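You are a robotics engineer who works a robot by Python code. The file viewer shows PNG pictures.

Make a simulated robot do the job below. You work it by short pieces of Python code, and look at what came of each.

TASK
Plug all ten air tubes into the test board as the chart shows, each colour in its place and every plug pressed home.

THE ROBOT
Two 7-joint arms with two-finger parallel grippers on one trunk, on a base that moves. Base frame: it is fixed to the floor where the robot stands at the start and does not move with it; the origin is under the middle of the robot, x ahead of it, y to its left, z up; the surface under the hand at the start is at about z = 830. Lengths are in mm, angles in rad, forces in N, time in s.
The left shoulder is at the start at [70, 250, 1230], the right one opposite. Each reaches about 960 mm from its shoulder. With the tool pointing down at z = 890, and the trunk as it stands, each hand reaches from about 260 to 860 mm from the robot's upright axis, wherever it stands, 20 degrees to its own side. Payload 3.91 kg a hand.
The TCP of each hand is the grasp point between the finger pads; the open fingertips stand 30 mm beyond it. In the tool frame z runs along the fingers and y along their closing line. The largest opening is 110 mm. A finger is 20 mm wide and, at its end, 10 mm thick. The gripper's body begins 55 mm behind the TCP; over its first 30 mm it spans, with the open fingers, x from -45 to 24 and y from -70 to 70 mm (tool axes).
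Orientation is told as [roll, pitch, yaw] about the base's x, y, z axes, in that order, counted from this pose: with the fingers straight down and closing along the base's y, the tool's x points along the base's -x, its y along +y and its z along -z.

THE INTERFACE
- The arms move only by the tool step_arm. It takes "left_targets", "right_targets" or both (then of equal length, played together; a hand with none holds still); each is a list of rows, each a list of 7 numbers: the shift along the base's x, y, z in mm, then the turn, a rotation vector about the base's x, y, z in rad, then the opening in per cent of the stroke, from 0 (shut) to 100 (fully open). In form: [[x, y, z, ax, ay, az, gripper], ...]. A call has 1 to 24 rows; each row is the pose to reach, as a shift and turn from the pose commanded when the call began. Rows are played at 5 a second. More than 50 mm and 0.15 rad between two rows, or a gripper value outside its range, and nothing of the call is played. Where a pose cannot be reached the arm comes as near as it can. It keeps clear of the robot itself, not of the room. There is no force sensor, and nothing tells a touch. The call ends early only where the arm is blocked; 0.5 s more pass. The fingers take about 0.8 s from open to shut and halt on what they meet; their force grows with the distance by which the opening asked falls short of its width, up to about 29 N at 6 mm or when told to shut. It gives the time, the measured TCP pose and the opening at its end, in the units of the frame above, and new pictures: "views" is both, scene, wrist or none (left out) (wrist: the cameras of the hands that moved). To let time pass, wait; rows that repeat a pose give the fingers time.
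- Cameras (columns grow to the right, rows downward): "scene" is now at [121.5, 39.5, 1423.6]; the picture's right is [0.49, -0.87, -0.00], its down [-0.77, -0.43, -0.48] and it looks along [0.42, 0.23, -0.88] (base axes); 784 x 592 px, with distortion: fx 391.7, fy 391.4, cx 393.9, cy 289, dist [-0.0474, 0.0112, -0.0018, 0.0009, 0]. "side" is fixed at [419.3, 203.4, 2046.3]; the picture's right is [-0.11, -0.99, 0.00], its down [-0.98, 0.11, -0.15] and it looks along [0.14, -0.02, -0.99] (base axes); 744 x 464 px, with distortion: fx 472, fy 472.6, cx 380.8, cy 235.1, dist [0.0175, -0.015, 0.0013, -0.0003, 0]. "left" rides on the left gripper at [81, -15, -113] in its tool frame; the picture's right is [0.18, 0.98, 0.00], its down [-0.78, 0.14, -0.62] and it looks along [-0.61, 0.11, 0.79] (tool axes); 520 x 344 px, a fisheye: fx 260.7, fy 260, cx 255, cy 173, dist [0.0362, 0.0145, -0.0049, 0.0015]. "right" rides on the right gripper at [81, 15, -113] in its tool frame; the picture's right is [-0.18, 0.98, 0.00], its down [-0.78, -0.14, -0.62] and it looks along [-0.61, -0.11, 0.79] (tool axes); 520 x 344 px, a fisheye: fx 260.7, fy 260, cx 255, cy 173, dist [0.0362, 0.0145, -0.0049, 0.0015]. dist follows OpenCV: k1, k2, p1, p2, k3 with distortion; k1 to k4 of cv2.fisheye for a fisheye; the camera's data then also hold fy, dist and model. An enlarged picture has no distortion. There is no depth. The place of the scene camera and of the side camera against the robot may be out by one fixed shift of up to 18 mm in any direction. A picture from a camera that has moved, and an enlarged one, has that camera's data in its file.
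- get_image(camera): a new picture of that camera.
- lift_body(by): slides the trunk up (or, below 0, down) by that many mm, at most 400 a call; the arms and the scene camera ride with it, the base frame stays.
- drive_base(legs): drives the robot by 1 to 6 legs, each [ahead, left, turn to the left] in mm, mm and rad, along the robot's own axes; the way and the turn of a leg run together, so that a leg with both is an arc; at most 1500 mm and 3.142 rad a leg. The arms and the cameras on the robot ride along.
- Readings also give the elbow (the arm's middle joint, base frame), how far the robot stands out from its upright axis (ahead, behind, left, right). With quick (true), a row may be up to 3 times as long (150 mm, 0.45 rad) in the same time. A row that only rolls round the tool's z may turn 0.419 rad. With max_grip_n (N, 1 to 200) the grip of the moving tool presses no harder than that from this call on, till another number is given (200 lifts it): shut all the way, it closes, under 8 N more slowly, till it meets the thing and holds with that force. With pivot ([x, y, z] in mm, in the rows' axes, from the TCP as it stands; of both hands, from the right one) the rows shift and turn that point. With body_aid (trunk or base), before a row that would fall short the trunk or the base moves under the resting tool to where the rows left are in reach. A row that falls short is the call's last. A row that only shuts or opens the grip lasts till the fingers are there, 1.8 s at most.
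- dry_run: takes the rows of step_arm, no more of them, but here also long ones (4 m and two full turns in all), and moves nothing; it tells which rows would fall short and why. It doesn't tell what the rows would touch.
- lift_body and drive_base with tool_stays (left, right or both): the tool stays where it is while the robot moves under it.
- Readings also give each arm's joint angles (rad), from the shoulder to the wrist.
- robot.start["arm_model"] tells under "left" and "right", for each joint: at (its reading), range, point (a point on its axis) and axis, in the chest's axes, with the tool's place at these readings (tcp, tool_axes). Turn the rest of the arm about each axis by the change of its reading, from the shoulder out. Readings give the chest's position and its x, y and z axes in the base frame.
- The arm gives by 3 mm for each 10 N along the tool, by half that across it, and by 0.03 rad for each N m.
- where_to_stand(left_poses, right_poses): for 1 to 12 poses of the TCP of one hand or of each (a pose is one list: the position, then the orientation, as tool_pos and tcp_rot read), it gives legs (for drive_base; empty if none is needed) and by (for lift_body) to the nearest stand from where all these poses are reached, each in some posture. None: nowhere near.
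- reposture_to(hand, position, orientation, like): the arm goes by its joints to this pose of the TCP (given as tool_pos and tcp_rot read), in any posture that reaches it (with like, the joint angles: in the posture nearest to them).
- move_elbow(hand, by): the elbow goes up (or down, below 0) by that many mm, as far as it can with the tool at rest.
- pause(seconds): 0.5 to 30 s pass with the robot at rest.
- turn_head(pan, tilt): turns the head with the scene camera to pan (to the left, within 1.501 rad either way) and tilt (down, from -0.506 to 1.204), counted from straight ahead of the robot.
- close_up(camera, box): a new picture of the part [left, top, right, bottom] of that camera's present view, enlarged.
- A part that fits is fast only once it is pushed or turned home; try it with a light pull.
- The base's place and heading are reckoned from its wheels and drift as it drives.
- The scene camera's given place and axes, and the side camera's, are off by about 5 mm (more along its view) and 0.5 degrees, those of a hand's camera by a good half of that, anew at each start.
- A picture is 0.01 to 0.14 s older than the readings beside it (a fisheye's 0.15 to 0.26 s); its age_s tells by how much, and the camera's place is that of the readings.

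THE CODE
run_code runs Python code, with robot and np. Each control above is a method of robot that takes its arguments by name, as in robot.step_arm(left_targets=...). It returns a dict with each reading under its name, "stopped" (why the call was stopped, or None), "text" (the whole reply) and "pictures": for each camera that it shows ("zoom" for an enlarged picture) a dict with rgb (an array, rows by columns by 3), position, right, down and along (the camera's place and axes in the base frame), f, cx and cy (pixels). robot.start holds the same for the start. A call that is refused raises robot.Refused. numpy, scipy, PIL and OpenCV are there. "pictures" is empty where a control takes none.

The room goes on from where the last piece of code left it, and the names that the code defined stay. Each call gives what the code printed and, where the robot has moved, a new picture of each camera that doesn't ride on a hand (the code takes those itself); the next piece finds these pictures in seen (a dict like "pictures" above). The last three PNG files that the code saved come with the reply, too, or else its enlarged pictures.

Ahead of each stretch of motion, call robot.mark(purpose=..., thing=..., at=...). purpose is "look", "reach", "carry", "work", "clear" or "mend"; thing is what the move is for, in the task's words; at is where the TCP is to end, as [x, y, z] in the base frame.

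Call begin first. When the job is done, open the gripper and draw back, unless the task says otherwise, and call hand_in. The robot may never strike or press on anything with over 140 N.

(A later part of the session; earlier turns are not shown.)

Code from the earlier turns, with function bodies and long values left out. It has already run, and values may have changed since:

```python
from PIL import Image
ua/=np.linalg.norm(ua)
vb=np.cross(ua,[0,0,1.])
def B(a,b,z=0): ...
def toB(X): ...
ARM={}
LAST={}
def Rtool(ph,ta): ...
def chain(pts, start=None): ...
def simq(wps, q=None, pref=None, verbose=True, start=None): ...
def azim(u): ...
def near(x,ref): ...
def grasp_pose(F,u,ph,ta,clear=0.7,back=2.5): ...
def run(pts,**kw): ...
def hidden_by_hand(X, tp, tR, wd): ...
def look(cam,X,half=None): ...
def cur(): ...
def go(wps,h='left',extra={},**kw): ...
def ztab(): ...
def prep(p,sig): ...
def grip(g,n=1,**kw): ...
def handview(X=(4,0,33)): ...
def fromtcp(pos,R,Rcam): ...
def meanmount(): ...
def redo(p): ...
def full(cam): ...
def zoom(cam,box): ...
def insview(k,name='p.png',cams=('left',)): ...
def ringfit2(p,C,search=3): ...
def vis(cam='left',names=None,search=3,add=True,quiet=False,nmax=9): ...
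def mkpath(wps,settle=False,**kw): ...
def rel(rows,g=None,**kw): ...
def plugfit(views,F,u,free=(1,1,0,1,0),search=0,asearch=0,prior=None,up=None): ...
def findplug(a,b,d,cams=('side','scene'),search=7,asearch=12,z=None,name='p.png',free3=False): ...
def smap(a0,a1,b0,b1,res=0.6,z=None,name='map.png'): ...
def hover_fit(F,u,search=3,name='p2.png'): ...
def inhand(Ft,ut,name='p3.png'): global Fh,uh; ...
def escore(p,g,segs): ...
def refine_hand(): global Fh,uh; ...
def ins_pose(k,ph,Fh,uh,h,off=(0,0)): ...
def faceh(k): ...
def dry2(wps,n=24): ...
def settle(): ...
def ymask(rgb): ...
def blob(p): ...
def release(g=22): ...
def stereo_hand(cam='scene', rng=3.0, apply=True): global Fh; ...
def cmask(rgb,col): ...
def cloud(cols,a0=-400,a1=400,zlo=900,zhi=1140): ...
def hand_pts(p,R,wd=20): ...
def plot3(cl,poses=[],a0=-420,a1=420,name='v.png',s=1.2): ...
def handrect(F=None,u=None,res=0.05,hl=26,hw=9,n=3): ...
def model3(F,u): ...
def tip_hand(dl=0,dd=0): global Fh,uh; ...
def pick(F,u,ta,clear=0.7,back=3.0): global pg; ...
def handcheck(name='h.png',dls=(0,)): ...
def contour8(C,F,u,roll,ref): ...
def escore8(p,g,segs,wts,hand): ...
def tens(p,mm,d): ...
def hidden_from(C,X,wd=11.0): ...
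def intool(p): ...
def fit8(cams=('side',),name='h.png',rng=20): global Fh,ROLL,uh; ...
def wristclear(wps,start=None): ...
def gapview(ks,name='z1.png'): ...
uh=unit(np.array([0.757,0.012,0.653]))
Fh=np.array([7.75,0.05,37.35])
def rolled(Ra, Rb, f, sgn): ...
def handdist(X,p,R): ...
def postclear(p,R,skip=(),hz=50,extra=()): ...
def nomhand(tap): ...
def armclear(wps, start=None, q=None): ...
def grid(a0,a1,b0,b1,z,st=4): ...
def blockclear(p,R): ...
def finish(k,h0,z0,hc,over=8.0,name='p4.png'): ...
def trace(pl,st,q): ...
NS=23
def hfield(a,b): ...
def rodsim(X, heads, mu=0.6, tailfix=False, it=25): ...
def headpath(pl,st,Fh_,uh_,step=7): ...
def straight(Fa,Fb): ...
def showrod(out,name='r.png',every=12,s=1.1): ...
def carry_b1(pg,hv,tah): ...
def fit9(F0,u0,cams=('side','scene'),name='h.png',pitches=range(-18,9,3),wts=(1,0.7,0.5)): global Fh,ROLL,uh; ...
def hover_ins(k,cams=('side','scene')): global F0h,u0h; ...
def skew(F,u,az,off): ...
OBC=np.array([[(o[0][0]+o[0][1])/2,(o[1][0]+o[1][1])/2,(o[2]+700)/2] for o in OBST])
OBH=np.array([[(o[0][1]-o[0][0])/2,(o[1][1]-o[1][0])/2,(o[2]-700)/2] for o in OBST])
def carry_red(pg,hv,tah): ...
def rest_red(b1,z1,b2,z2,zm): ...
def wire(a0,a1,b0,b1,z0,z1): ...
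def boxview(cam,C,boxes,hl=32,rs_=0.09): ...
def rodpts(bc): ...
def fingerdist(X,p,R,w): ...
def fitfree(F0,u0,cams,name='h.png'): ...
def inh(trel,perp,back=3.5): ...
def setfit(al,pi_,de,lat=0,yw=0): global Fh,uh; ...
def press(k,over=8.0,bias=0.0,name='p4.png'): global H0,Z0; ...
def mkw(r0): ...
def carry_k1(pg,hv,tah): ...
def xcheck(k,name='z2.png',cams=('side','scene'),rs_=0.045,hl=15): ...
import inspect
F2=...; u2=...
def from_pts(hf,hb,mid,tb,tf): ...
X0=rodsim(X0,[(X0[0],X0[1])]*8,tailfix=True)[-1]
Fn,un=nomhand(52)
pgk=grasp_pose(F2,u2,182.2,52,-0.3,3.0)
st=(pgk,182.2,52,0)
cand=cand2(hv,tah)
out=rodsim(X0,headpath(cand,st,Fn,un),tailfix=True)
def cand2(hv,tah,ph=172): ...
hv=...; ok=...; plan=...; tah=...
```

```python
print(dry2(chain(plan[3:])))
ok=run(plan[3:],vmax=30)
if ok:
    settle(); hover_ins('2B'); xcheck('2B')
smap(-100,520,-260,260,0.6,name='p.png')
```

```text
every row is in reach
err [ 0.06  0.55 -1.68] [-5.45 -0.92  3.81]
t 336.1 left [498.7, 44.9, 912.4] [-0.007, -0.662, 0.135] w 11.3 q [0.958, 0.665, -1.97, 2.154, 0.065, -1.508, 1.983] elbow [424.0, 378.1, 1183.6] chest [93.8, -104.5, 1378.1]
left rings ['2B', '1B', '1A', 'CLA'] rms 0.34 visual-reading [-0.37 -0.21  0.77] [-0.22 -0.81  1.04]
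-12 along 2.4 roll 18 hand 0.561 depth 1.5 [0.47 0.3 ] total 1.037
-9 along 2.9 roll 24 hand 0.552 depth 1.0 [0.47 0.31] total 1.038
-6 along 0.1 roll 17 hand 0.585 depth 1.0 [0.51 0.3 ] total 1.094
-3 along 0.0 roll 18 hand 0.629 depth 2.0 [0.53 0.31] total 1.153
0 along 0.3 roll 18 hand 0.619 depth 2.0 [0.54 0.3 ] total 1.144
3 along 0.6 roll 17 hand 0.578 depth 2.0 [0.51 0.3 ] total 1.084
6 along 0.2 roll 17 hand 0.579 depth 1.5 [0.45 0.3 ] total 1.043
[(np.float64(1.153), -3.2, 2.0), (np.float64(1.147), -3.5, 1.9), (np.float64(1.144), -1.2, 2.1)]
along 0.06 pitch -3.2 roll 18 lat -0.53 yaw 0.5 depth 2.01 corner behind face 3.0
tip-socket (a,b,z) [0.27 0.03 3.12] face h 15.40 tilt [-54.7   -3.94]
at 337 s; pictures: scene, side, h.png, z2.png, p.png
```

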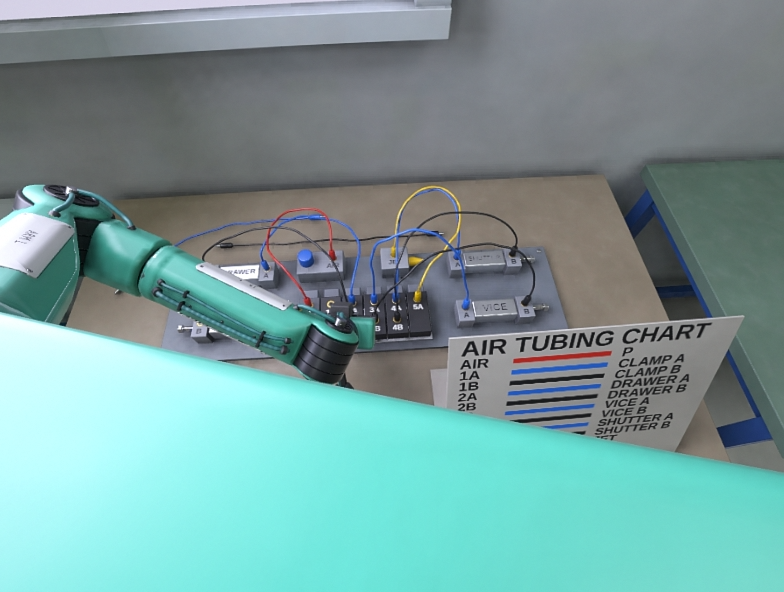

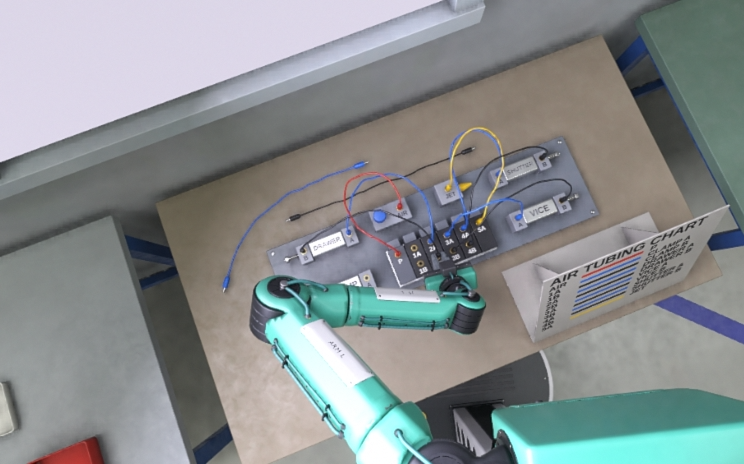

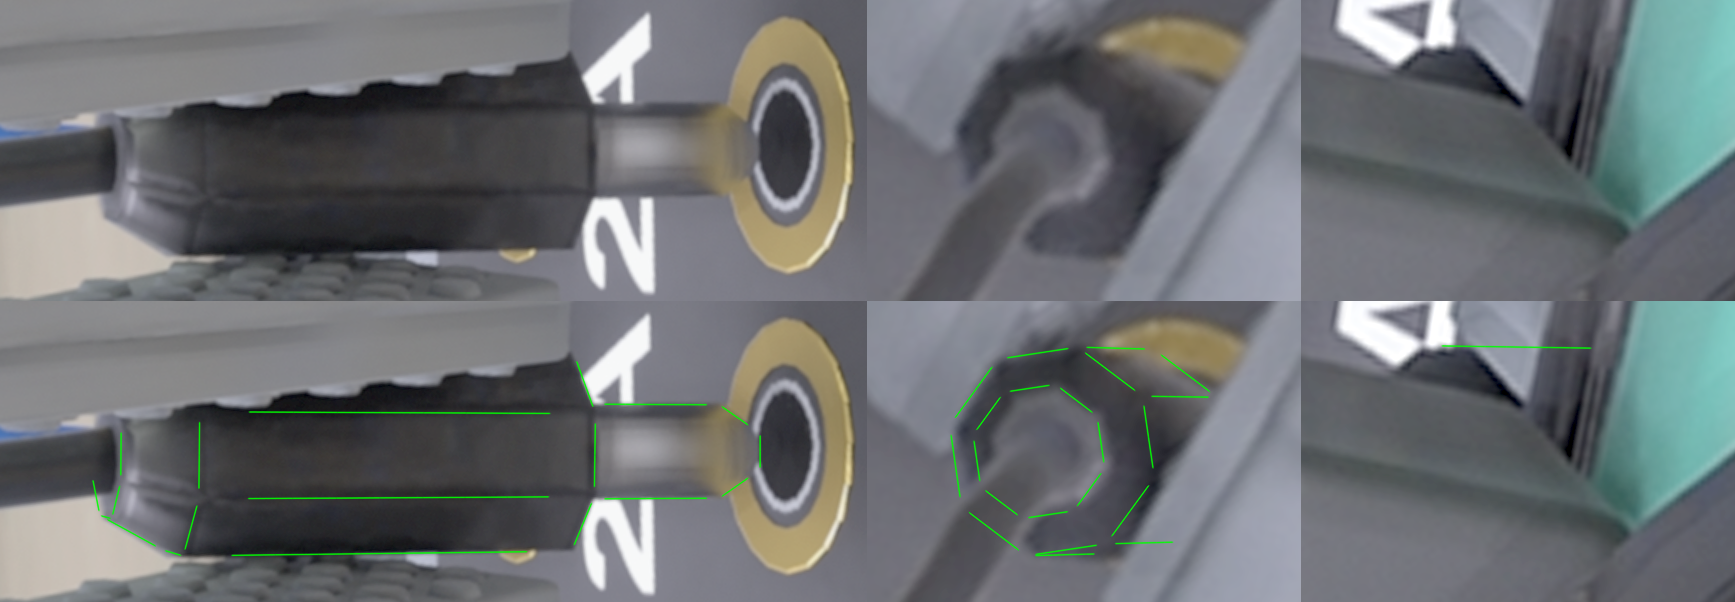

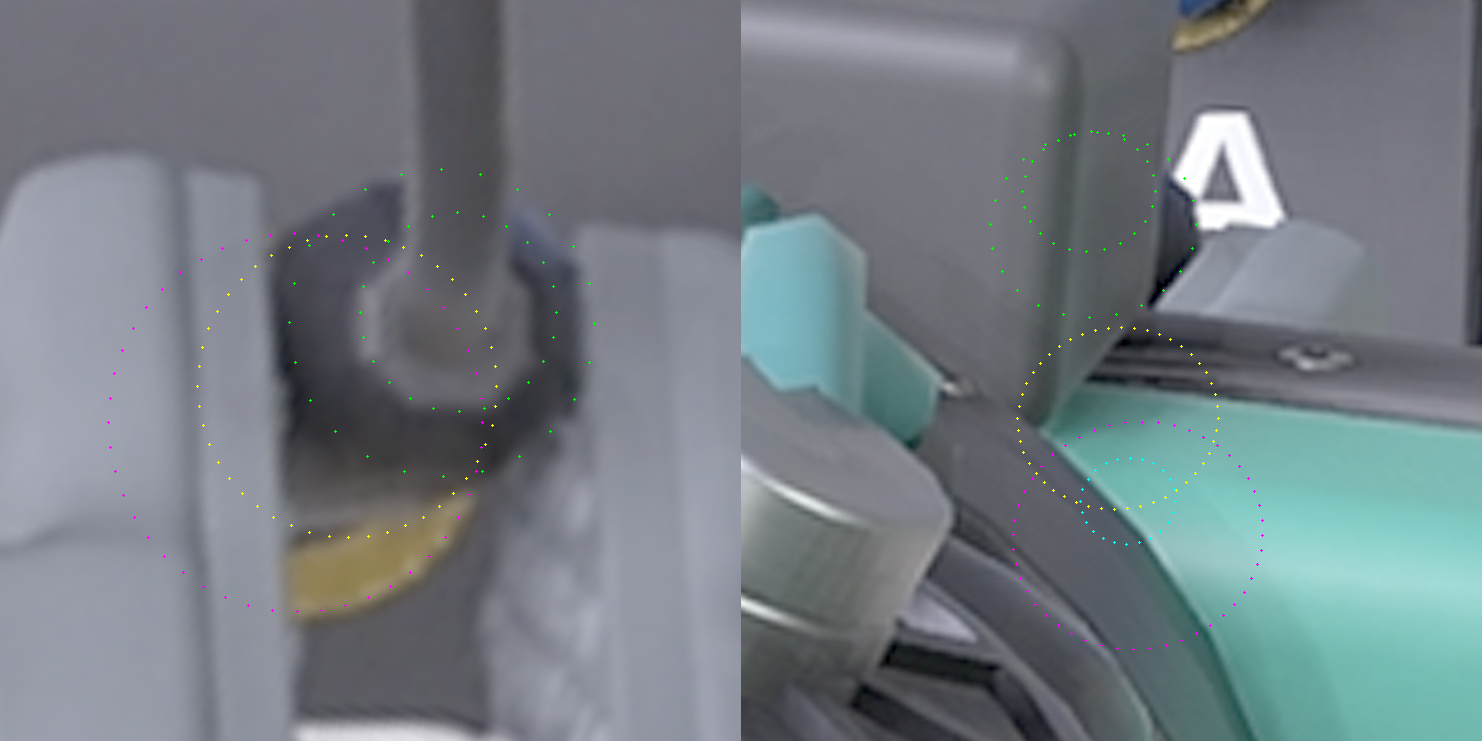

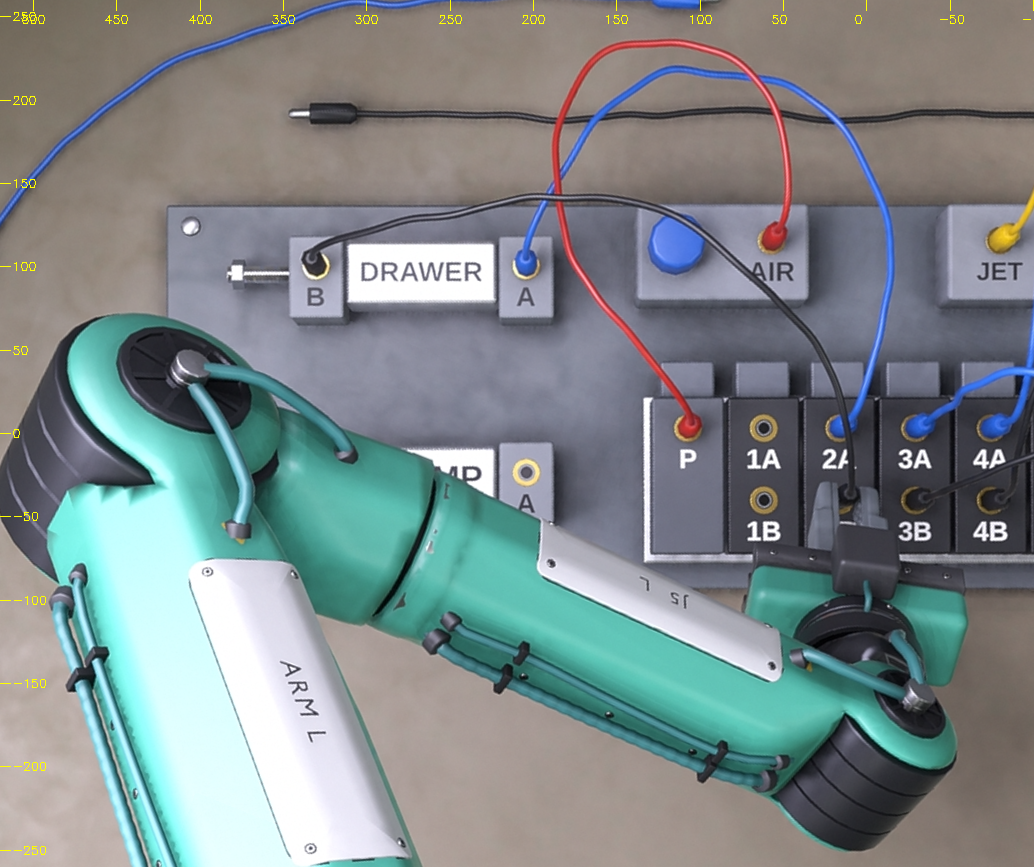

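```python
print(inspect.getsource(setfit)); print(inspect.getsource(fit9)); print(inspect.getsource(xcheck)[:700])
ims=[]
for pit,dep in ((-3.2,2.0),(-1.2,2.1),(0,2.0)):
    setfit(0.15,pit,dep,-0.53,0.5); insview('2B'); xcheck('2B',name='t.png'); im=np.array(Image.open('t.png')); ims.append(im[100:700,60:660])
Image.fromarray(np.hstack(ims)).save('z2.png')
```

```text
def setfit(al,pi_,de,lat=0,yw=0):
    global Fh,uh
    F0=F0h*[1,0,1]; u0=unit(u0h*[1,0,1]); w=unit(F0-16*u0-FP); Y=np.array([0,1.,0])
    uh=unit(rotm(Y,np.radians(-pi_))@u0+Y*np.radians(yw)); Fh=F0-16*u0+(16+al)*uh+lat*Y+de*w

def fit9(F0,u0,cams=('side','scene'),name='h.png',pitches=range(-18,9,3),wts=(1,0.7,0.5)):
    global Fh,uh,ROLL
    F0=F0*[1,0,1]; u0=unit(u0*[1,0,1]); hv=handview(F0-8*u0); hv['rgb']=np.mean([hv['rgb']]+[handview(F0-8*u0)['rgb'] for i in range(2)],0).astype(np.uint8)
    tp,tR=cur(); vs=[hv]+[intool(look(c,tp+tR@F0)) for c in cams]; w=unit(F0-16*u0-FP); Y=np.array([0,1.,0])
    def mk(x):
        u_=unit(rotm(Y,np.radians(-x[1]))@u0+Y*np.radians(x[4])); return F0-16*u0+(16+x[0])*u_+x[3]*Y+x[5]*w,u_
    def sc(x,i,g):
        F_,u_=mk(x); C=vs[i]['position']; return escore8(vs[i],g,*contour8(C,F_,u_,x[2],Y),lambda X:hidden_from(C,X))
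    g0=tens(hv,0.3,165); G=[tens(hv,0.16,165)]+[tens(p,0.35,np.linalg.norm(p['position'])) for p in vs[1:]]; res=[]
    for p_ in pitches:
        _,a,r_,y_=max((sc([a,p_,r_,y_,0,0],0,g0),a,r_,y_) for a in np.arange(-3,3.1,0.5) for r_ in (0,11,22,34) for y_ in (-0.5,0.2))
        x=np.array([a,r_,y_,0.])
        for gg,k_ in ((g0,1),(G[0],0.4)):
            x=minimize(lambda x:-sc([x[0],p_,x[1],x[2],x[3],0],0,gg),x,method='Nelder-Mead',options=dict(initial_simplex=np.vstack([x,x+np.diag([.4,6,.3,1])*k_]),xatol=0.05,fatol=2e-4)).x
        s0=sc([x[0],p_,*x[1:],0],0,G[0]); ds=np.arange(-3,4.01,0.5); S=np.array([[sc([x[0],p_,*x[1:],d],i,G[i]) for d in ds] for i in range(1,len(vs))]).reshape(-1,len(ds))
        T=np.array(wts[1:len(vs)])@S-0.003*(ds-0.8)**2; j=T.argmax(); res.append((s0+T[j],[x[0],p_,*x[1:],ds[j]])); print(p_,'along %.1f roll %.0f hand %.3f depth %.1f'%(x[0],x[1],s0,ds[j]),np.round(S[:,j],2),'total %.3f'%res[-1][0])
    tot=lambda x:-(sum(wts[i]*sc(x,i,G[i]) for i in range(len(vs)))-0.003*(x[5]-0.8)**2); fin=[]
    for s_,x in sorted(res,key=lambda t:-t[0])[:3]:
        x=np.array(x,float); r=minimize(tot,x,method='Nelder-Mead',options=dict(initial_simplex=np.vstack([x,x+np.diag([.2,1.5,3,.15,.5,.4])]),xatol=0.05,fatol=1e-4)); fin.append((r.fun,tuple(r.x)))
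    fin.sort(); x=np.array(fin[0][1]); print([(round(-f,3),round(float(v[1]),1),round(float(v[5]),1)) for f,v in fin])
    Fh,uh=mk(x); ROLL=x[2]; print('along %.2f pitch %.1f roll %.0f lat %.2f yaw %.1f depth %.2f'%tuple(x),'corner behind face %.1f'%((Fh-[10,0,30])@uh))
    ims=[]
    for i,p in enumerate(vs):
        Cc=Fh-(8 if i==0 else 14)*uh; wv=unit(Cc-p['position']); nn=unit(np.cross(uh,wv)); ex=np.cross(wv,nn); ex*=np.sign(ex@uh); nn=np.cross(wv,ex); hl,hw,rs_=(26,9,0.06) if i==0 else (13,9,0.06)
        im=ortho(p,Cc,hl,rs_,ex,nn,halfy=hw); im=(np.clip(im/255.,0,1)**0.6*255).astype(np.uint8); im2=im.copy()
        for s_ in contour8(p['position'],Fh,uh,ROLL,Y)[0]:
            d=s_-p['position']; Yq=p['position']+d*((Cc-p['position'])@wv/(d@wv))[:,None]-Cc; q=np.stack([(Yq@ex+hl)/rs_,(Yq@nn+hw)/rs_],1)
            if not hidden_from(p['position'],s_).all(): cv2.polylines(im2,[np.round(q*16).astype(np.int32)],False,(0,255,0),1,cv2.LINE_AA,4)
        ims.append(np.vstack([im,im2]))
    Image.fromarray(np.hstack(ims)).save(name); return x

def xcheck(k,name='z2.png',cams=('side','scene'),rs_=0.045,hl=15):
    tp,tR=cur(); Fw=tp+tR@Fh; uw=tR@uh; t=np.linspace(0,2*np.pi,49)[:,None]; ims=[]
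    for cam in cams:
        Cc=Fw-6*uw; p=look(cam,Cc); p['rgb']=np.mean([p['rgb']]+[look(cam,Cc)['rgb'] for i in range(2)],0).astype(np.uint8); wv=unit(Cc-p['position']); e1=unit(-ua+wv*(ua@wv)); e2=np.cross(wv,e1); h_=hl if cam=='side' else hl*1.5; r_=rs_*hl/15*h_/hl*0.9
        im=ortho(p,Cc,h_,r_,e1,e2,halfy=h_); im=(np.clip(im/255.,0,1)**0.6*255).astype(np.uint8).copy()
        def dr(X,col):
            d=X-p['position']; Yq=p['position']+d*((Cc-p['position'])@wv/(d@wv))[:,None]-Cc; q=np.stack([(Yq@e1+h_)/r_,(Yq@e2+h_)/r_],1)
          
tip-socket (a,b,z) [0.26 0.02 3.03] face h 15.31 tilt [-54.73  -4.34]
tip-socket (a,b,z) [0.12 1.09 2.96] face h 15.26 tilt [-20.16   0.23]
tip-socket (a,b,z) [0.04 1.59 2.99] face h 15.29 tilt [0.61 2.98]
at 337 s; pictures: p.png, t.png, z2.png
```

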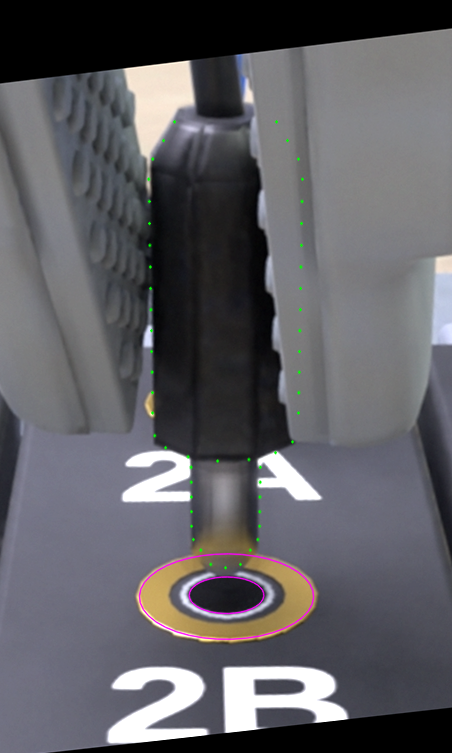

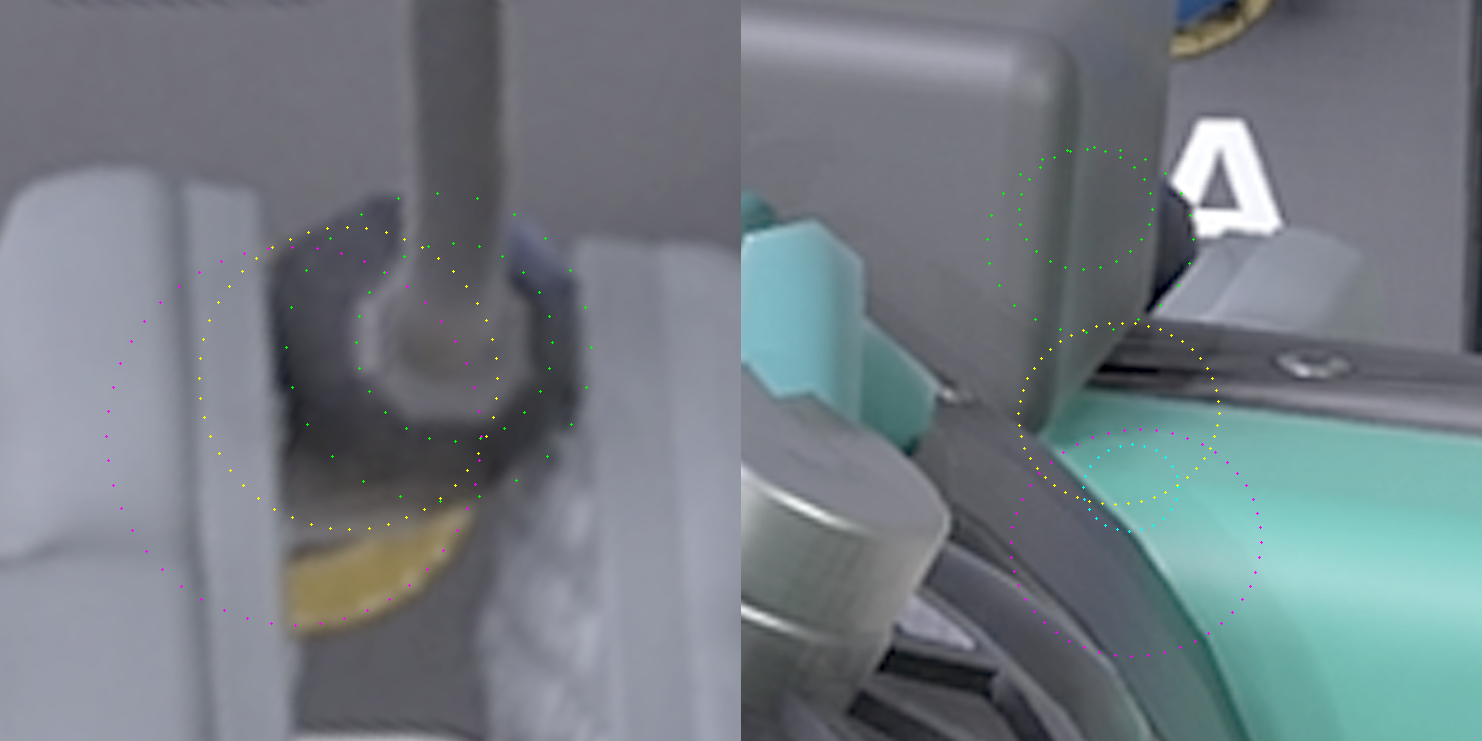

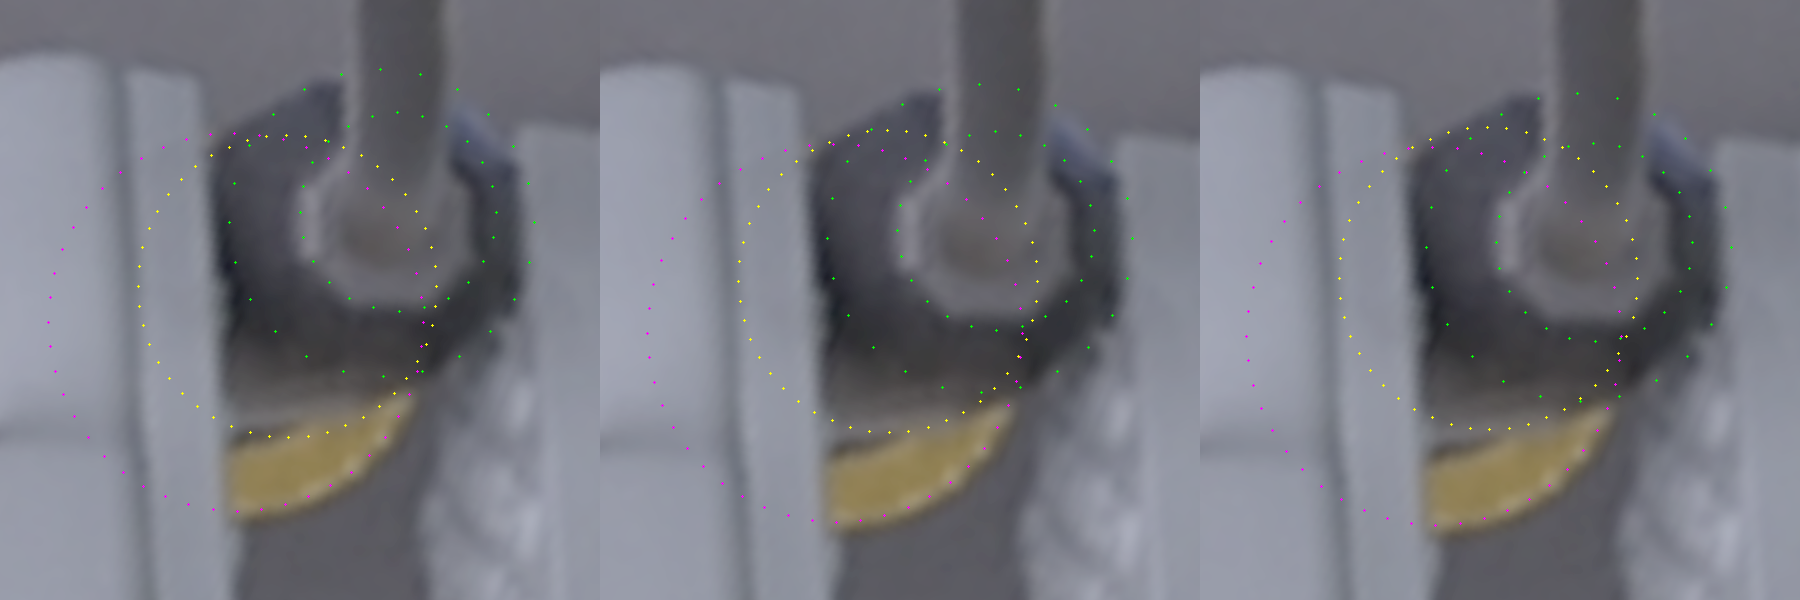

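```python
setfit(0.1,-2.7,2.15,-0.45,0.5); insview('2B')
ok=press('2B',over=8); print(ok)
gapview(['2B'])
```

```text
tip-socket (a,b,z) [0.3  0.42 3.02] face h 15.31 tilt [-46.09  -3.2 ]
t 337.9 left [496.4, 43.3, 906.4] [0.003, -0.713, 0.122] w 11.3 q [0.93, 0.649, -1.988, 2.135, -0.014, -1.534, 1.997] elbow [420.0, 374.3, 1178.3] chest [93.4, -104.4, 1378.2]
lead-in face height 10.25
t 339.2 left [494.7, 42.7, 897.5] [0.006, -0.727, 0.125] w 11.3 q [0.92, 0.637, -2.004, 2.107, -0.037, -1.529, 2.016] elbow [423.0, 373.1, 1173.9] chest [92.0, -104.8, 1379.3]
face height by reading 1.35
t 340.3 left [496.1, 42.6, 897.8] [0.004, -0.702, 0.121] w 11.3 q [0.925, 0.646, -1.993, 2.119, -0.01, -1.52, 2.0] elbow [421.3, 372.1, 1177.1] chest [95.2, -103.9, 1379.2]
rise under pull 0.30
left rings ['1B', '1A', 'CLA'] rms 0.34 visual-reading [-0.53  1.07  0.04] [-0.33 -0.99  1.39]
tip-socket (a,b,z) [ -0.08  -0.62 -11.5 ] face h 0.80 tilt [-7.34 10.49]
True
at 340 s; pictures: scene, side, p.png, p4.png, z1.png
```

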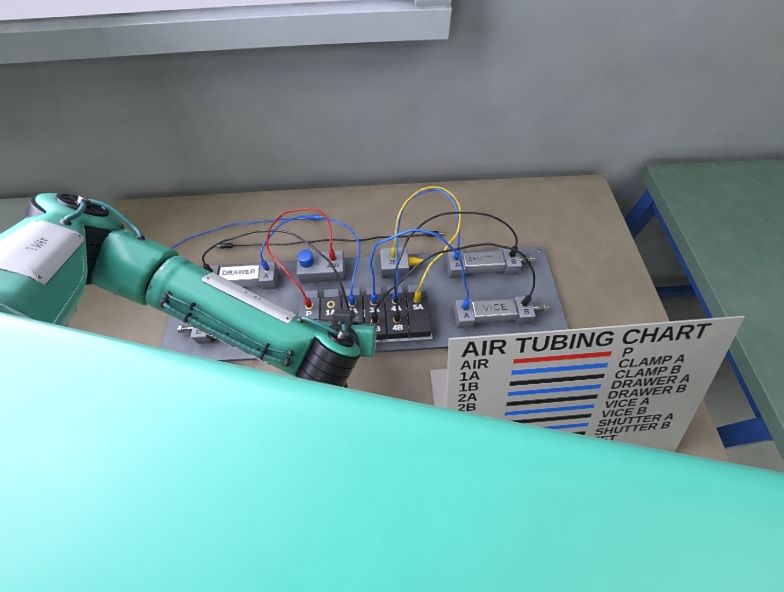

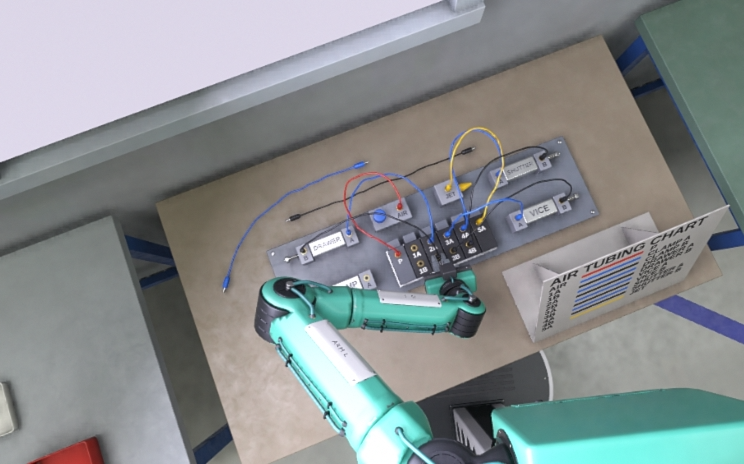

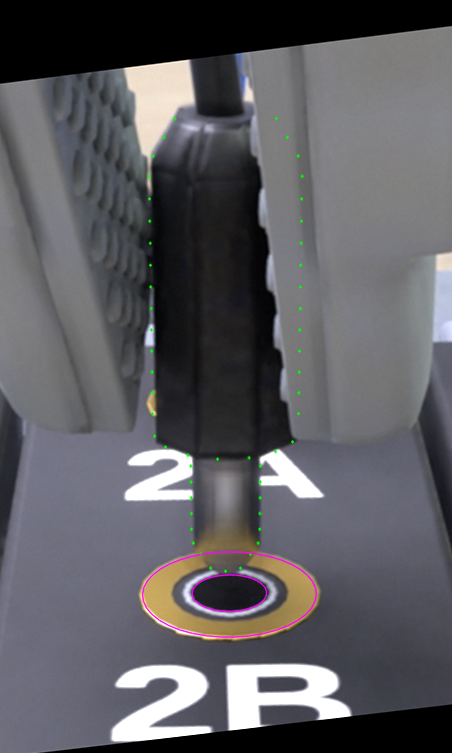

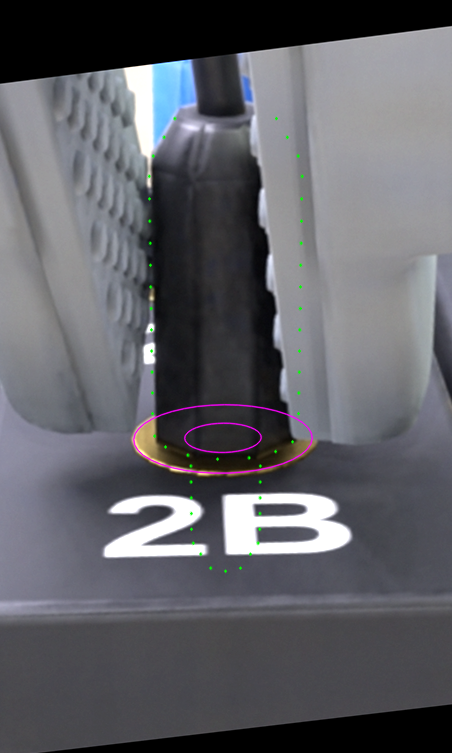

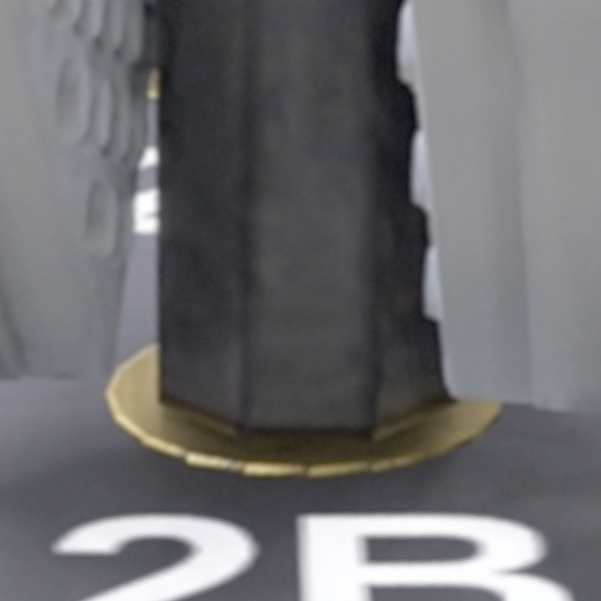

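```python
Fb,ub=findplug(545,88,145); Fr,ur=findplug(100,262,270,name='p3.png')
smap(-250,650,-100,350,0.6,name='p2.png')
def mkX(Fa,ua_,mid,Fz,uz): return from_pts(toB(Fa),toB(Fa-28*ua_),mid,toB(Fz-28*uz),toB(Fz))
X0=mkX(Fb,ub,[(490,165,822.5),(440,212,822.5),(380,240,822.5),(310,257,822.5),(200,261,822.5)],Fr,ur)
Fn,un=nomhand(52); phb=near(azim(ub),172); pgk=grasp_pose(Fb,ub,phb,52,-0.3,3.0); st=(pgk,phb,52,0)
hv,tah=ins_pose('1A',158,Fn,un,17); print(toB(hv),tah,postclear(hv,Rtool(158,tah)))
def candb(hv,tah,ph=158): return [(B(575,30,870),160,48,0),(B(585,-130,885),178,45,0),(B(500,-230,895),190,35,0),(B(330,-220,905),185,15,0),(B(150,-110,925),168,-22,0),(hv+[0,0,12]-30*vb+14*ua,ph,tah,0),(hv,ph,tah,0)]
cand=candb(hv,tah); out=rodsim(X0,headpath(cand,st,Fn,un)); showrod(out,every=12)
q0=simq(chain([(B(150,-100,935),168,-25,30),(B(400,-60,950),155,15,30),(pgk+[0,0,62],phb,50,30),st]))[0]
q=trace(cand,st,q0)
```

```text
plug [548.58  87.83 826.55] above table 6.0 dir 145.0 pitch 0.0 score 0.36
plug [100.73 260.77 826.55] above table 6.0 dir -93.3 pitch 0.0 score 0.60
length 457.416250469647
[ 73.88 -19.52 914.33] -37.99999999999999 [(12, 'P', 2), (17, '2A', 2), (29, '2B', 2)]
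tail face [261. 194. 826.] dir -53 back z 826
sim q [ 0.99  0.67 -2.1   0.35  1.72 -1.57 -0.59] margins [1.59 1.06 0.42 0.16 1.14 0.42 1.02] worst 0.0 elbow [ 367.46  -42.36 1194.41]
[575.  30. 870.] 160 48 q [ 1.07  1.03 -2.08  0.82  1.79 -1.52 -0.3 ] margin 0.45 j6 worst 0 elbow [ 481.  -88. 1266.] wrist [527. 163. 997.]
[ 585. -130.  885.] 178 45 q [ 1.04  1.41 -2.09  1.32  1.85 -1.33  0.01] margin 0.48 j3 worst 0 elbow [ 571. -194. 1332.] wrist [ 580.    4. 1019.]
[ 500. -230.  895.] 190 35 q [ 1.01  1.65 -2.12  1.8   1.72 -1.01  0.4 ] margin 0.44 j3 worst 0 elbow [ 600. -271. 1380.] wrist [ 519. -123. 1051.]
[ 330. -220.  905.] 185 15 q [ 1.    1.52 -2.12  2.25  0.99 -0.87  1.25] margin 0.26 j4 worst 0 elbow [ 587. -230. 1353.] wrist [ 334. -171. 1089.]
[ 150. -110.  925.] 168 -22 q [ 0.97  1.06 -2.01  2.35  0.21 -1.23  1.76] margin 0.15 j4 worst 0 elbow [ 493. -106. 1256.] wrist [ 165. -180. 1101.]
[ 88. -50. 926.] 158 -38 q [ 0.98  0.94 -1.99  2.24 -0.05 -1.19  1.74] margin 0.18 j4 worst 0 elbow [ 458.  -81. 1235.] wrist [ 132. -158. 1076.]
[ 74. -20. 914.] 158 -38 q [ 1.    0.9  -1.97  2.15  0.   -1.13  1.73] margin 0.32 j4 worst 0 elbow [ 443.  -70. 1232.] wrist [ 118. -128. 1064.]
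at 340 s; pictures: p3.png, p2.png, r.png
```

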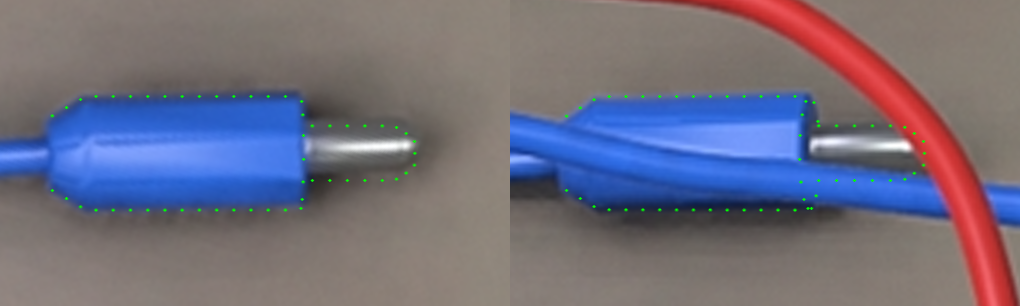

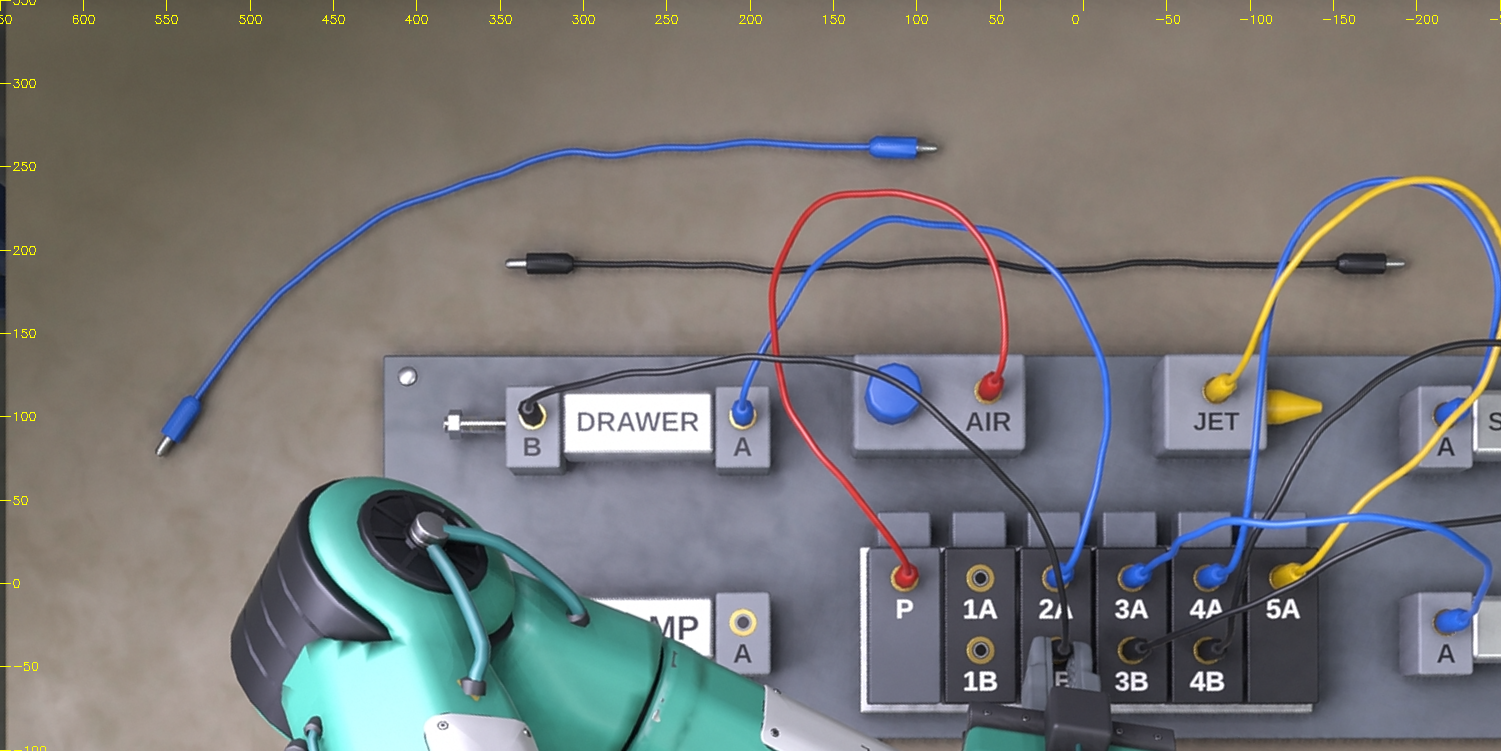

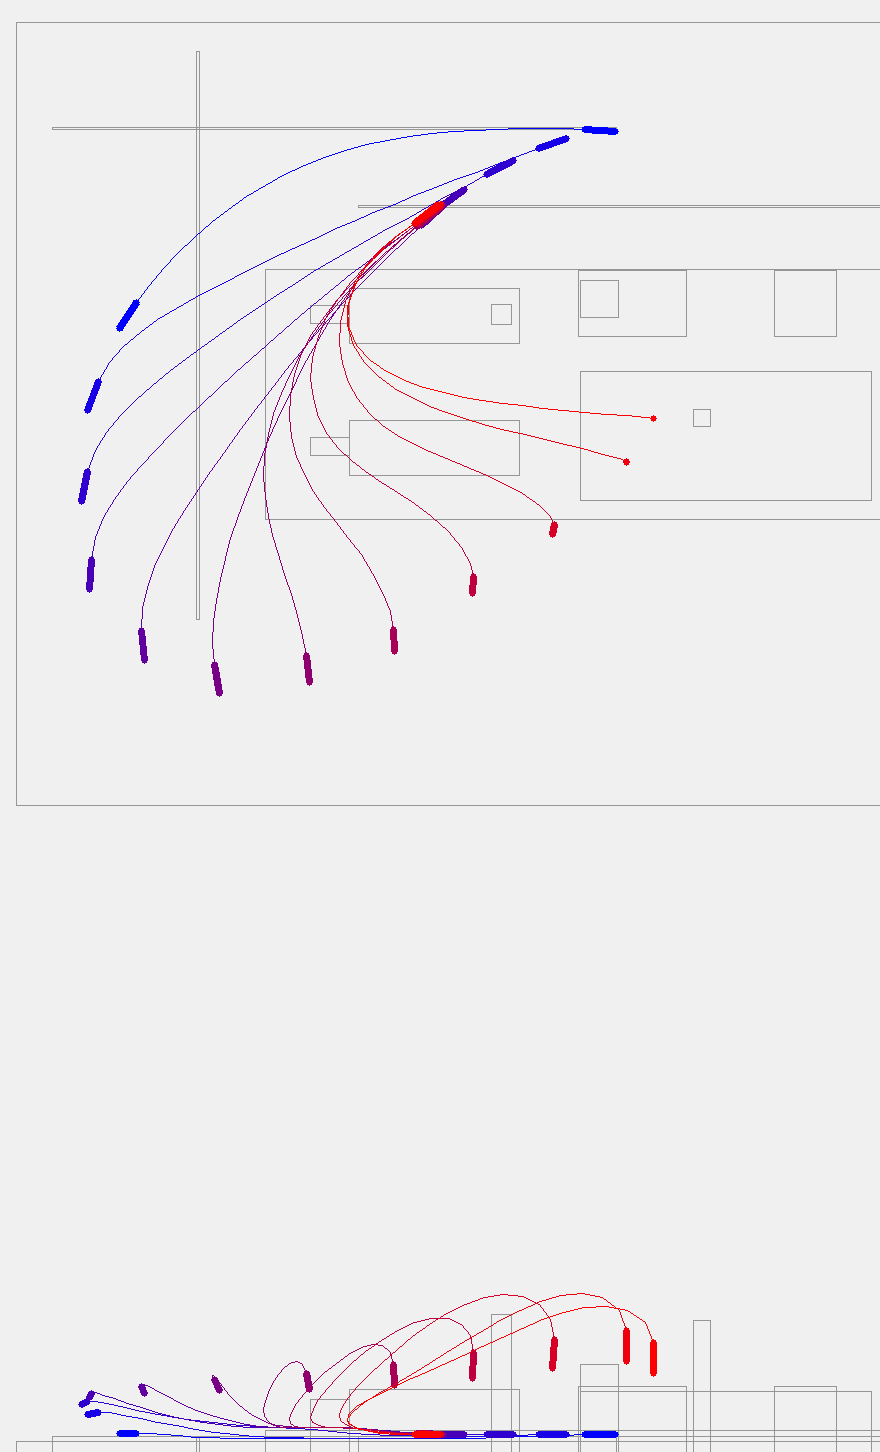

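```python
def candb(hv,tah,ph=158): return [(B(600,70,920),145,52,0),(B(655,45,1090),150,56,0),(B(640,-70,1235),162,58,0),(B(540,-300,1255),175,56,0),(B(440,-325,1200),180,54,0),(B(300,-220,1020),178,42,0),(B(190,-135,935),170,5,0),(hv+[0,0,10]-40*vb+22*ua,ph,tah+4,0),(hv,ph,tah,0)]
cand=candb(hv,tah); out=rodsim(X0,headpath(cand,st,Fn,un)); showrod(out,every=14)
q=trace(cand,st,q0)
```

```text
tail face [513. -55. 826.] dir 89 back z 826
[600.  70. 920.] 145 52 q [ 1.19  1.02 -2.14  0.85  1.59 -1.57 -0.47] margin 0.43 j3 worst 0 elbow [ 477.  -76. 1289.] wrist [ 514.  193. 1037.]
[ 655.   45. 1090.] 150 56 q [ 1.59  1.31 -2.18  1.09  1.4  -1.92 -0.51] margin 0.09 j6 worst 0 elbow [ 546. -143. 1372.] wrist [ 576.  181. 1196.]
[ 640.  -70. 1235.] 162 58 q [ 1.71  1.67 -1.77  1.5   1.26 -2.01 -0.36] margin 0.00 j6 worst 93 elbow [ 600. -273. 1375.] wrist [ 583.   96. 1353.]
[ 540. -300. 1255.] 175 56 q [ 0.37  2.4  -1.23  2.2   1.96 -1.64 -0.06] margin 0.00 j6 worst 93 elbow [ 507. -378. 1648.] wrist [ 526. -143. 1361.]
[ 440. -325. 1200.] 180 54 q [ 0.43  2.28 -1.27  2.43  1.98 -1.52  0.32] margin 0.08 j4 worst 0 elbow [ 539. -371. 1607.] wrist [ 440. -171. 1312.]
[ 300. -220. 1020.] 178 42 q [ 0.38  1.5  -1.12  2.29  1.65 -1.47  0.94] margin 0.07 j4 worst 0 elbow [ 587. -231. 1344.] wrist [ 296.  -93. 1161.]
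[ 190. -135.  935.] 170 5 q [ 0.39  1.16 -1.16  2.3   0.87 -1.37  1.21] margin 0.19 j4 worst 0 elbow [ 537. -193. 1221.] wrist [ 187. -119. 1124.]
[ 96. -60. 924.] 158 -34 q [ 0.33  0.97 -1.23  2.25  0.04 -1.19  1.28] margin 0.20 j4 worst 0 elbow [ 497. -194. 1156.] wrist [ 136. -158. 1082.]
[ 74. -20. 914.] 158 -38 q [ 0.37  0.91 -1.22  2.15  0.01 -1.14  1.26] margin 0.29 j4 worst 0 elbow [ 476. -183. 1140.] wrist [ 118. -128. 1064.]
at 340 s; pictures: r.png
```

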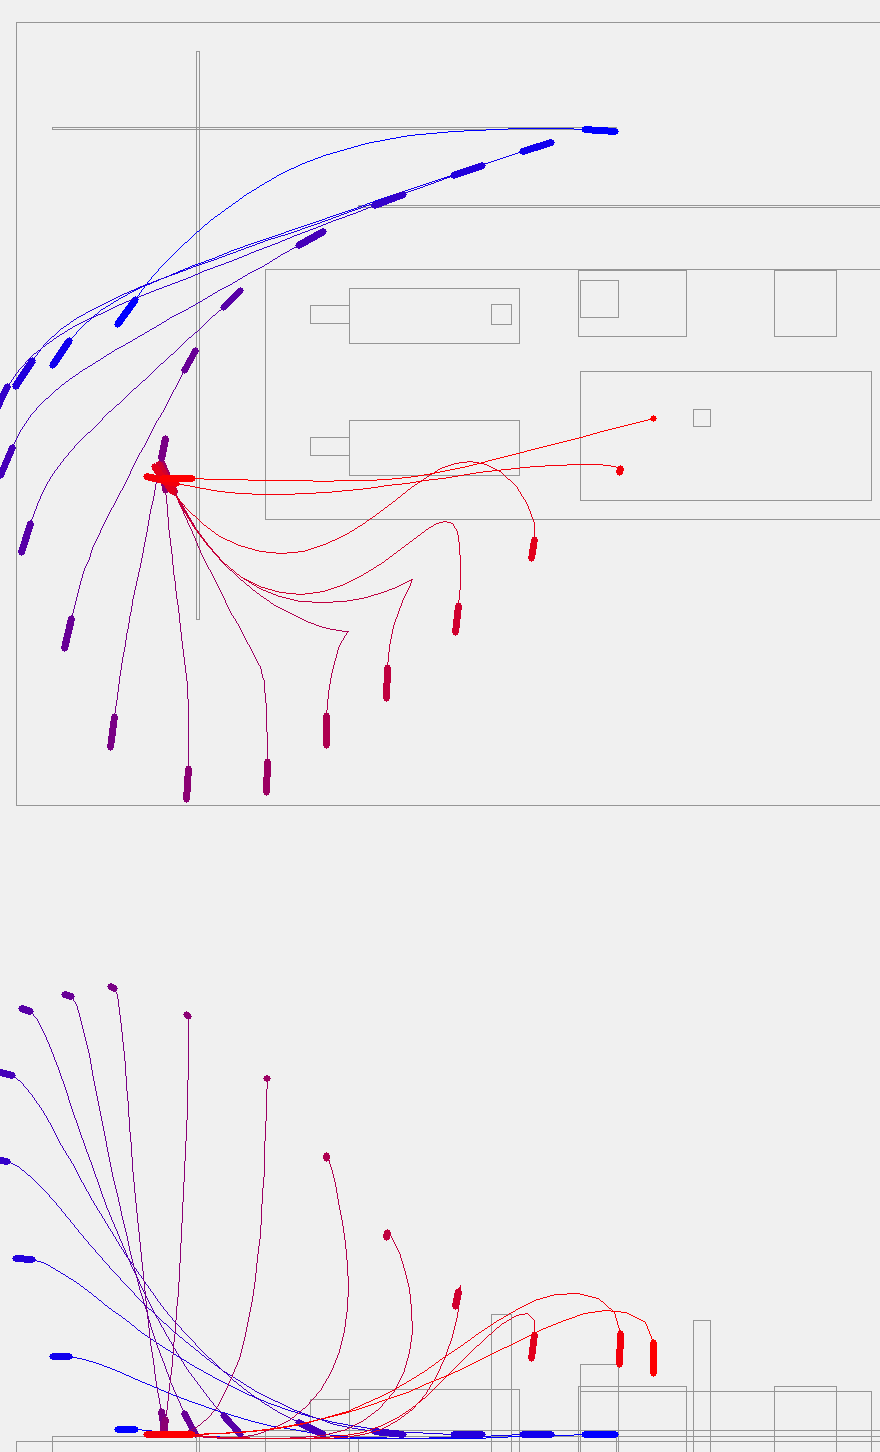

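```python
def candb(hv,tah,ph=158): return [(B(600,125,930),132,52,0),(B(665,130,1080),120,48,0),(B(670,10,1215),125,42,0),(B(600,-220,1275),145,42,0),(B(480,-350,1275),160,44,0),(B(395,-300,1130),168,46,0),(B(290,-210,1000),172,38,0),(B(190,-135,935),168,5,0),(hv+[0,0,10]-40*vb+22*ua,ph,tah+4,0),(hv,ph,tah,0)]
cand=candb(hv,tah); out=rodsim(X0,headpath(cand,st,Fn,un)); showrod(out,every=14)
q=trace(cand,st,q0); print(ARM['left']['rng'])
```

```text
tail face [ 498. -128.  826.] dir 106 back z 826
[600. 125. 930.] 132 52 q [ 1.22  0.94 -2.15  0.77  1.47 -1.52 -0.63] margin 0.41 j3 worst 0 elbow [ 453.  -56. 1285.] wrist [ 489.  225. 1047.]
[ 665.  130. 1080.] 120 48 q [ 1.58  1.27 -2.13  1.11  1.16 -1.62 -0.85] margin 0.39 j6 worst 0 elbow [ 538. -131. 1373.] wrist [ 543.  201. 1207.]
[ 670.   10. 1215.] 125 42 q [ 1.89  1.71 -1.91  1.59  0.96 -2.01 -0.94] margin 0.00 j6 worst 6 elbow [ 603. -286. 1364.] wrist [ 566.   83. 1356.]
[ 600. -220. 1275.] 145 42 q [ 0.81  2.32 -1.18  2.15  1.57 -1.8  -0.45] margin 0.00 j6 worst 25 elbow [ 552. -454. 1565.] wrist [ 527. -116. 1416.]
[ 480. -350. 1275.] 160 44 q [ 0.78  2.57 -1.27  2.51  1.77 -1.71 -0.11] margin 0.00 j2 worst 17 elbow [ 494. -515. 1616.] wrist [ 444. -214. 1407.]
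[ 395. -300. 1130.] 168 46 q [ 0.63  1.99 -1.38  2.51  1.69 -1.54  0.57] margin 0.00 j4 worst 22 elbow [ 591. -340. 1500.] wrist [ 368. -165. 1262.]
[ 290. -210. 1000.] 172 38 q [ 0.62  1.44 -1.38  2.28  1.53 -1.46  0.94] margin 0.01 j4 worst 0 elbow [ 578. -213. 1325.] wrist [ 274.  -94. 1150.]
[ 190. -135.  935.] 168 5 q [ 0.59  1.18 -1.4   2.3   0.88 -1.31  1.23] margin 0.20 j4 worst 0 elbow [ 534. -170. 1243.] wrist [ 187. -119. 1124.]
[ 96. -60. 924.] 158 -34 q [ 0.5   1.   -1.44  2.25  0.04 -1.19  1.39] margin 0.20 j4 worst 0 elbow [ 493. -163. 1178.] wrist [ 136. -158. 1082.]
[ 74. -20. 914.] 158 -38 q [ 0.53  0.93 -1.42  2.15  0.01 -1.14  1.39] margin 0.29 j4 worst 0 elbow [ 474. -151. 1164.] wrist [ 118. -128. 1064.]
[[-1.15  2.97]
 [-0.4   2.57]
 [-2.57  2.57]
 [ 0.03  2.51]
 [-2.86  2.86]
 [-2.01  2.01]
 [-3.    3.  ]]
at 340 s; pictures: r.png
```

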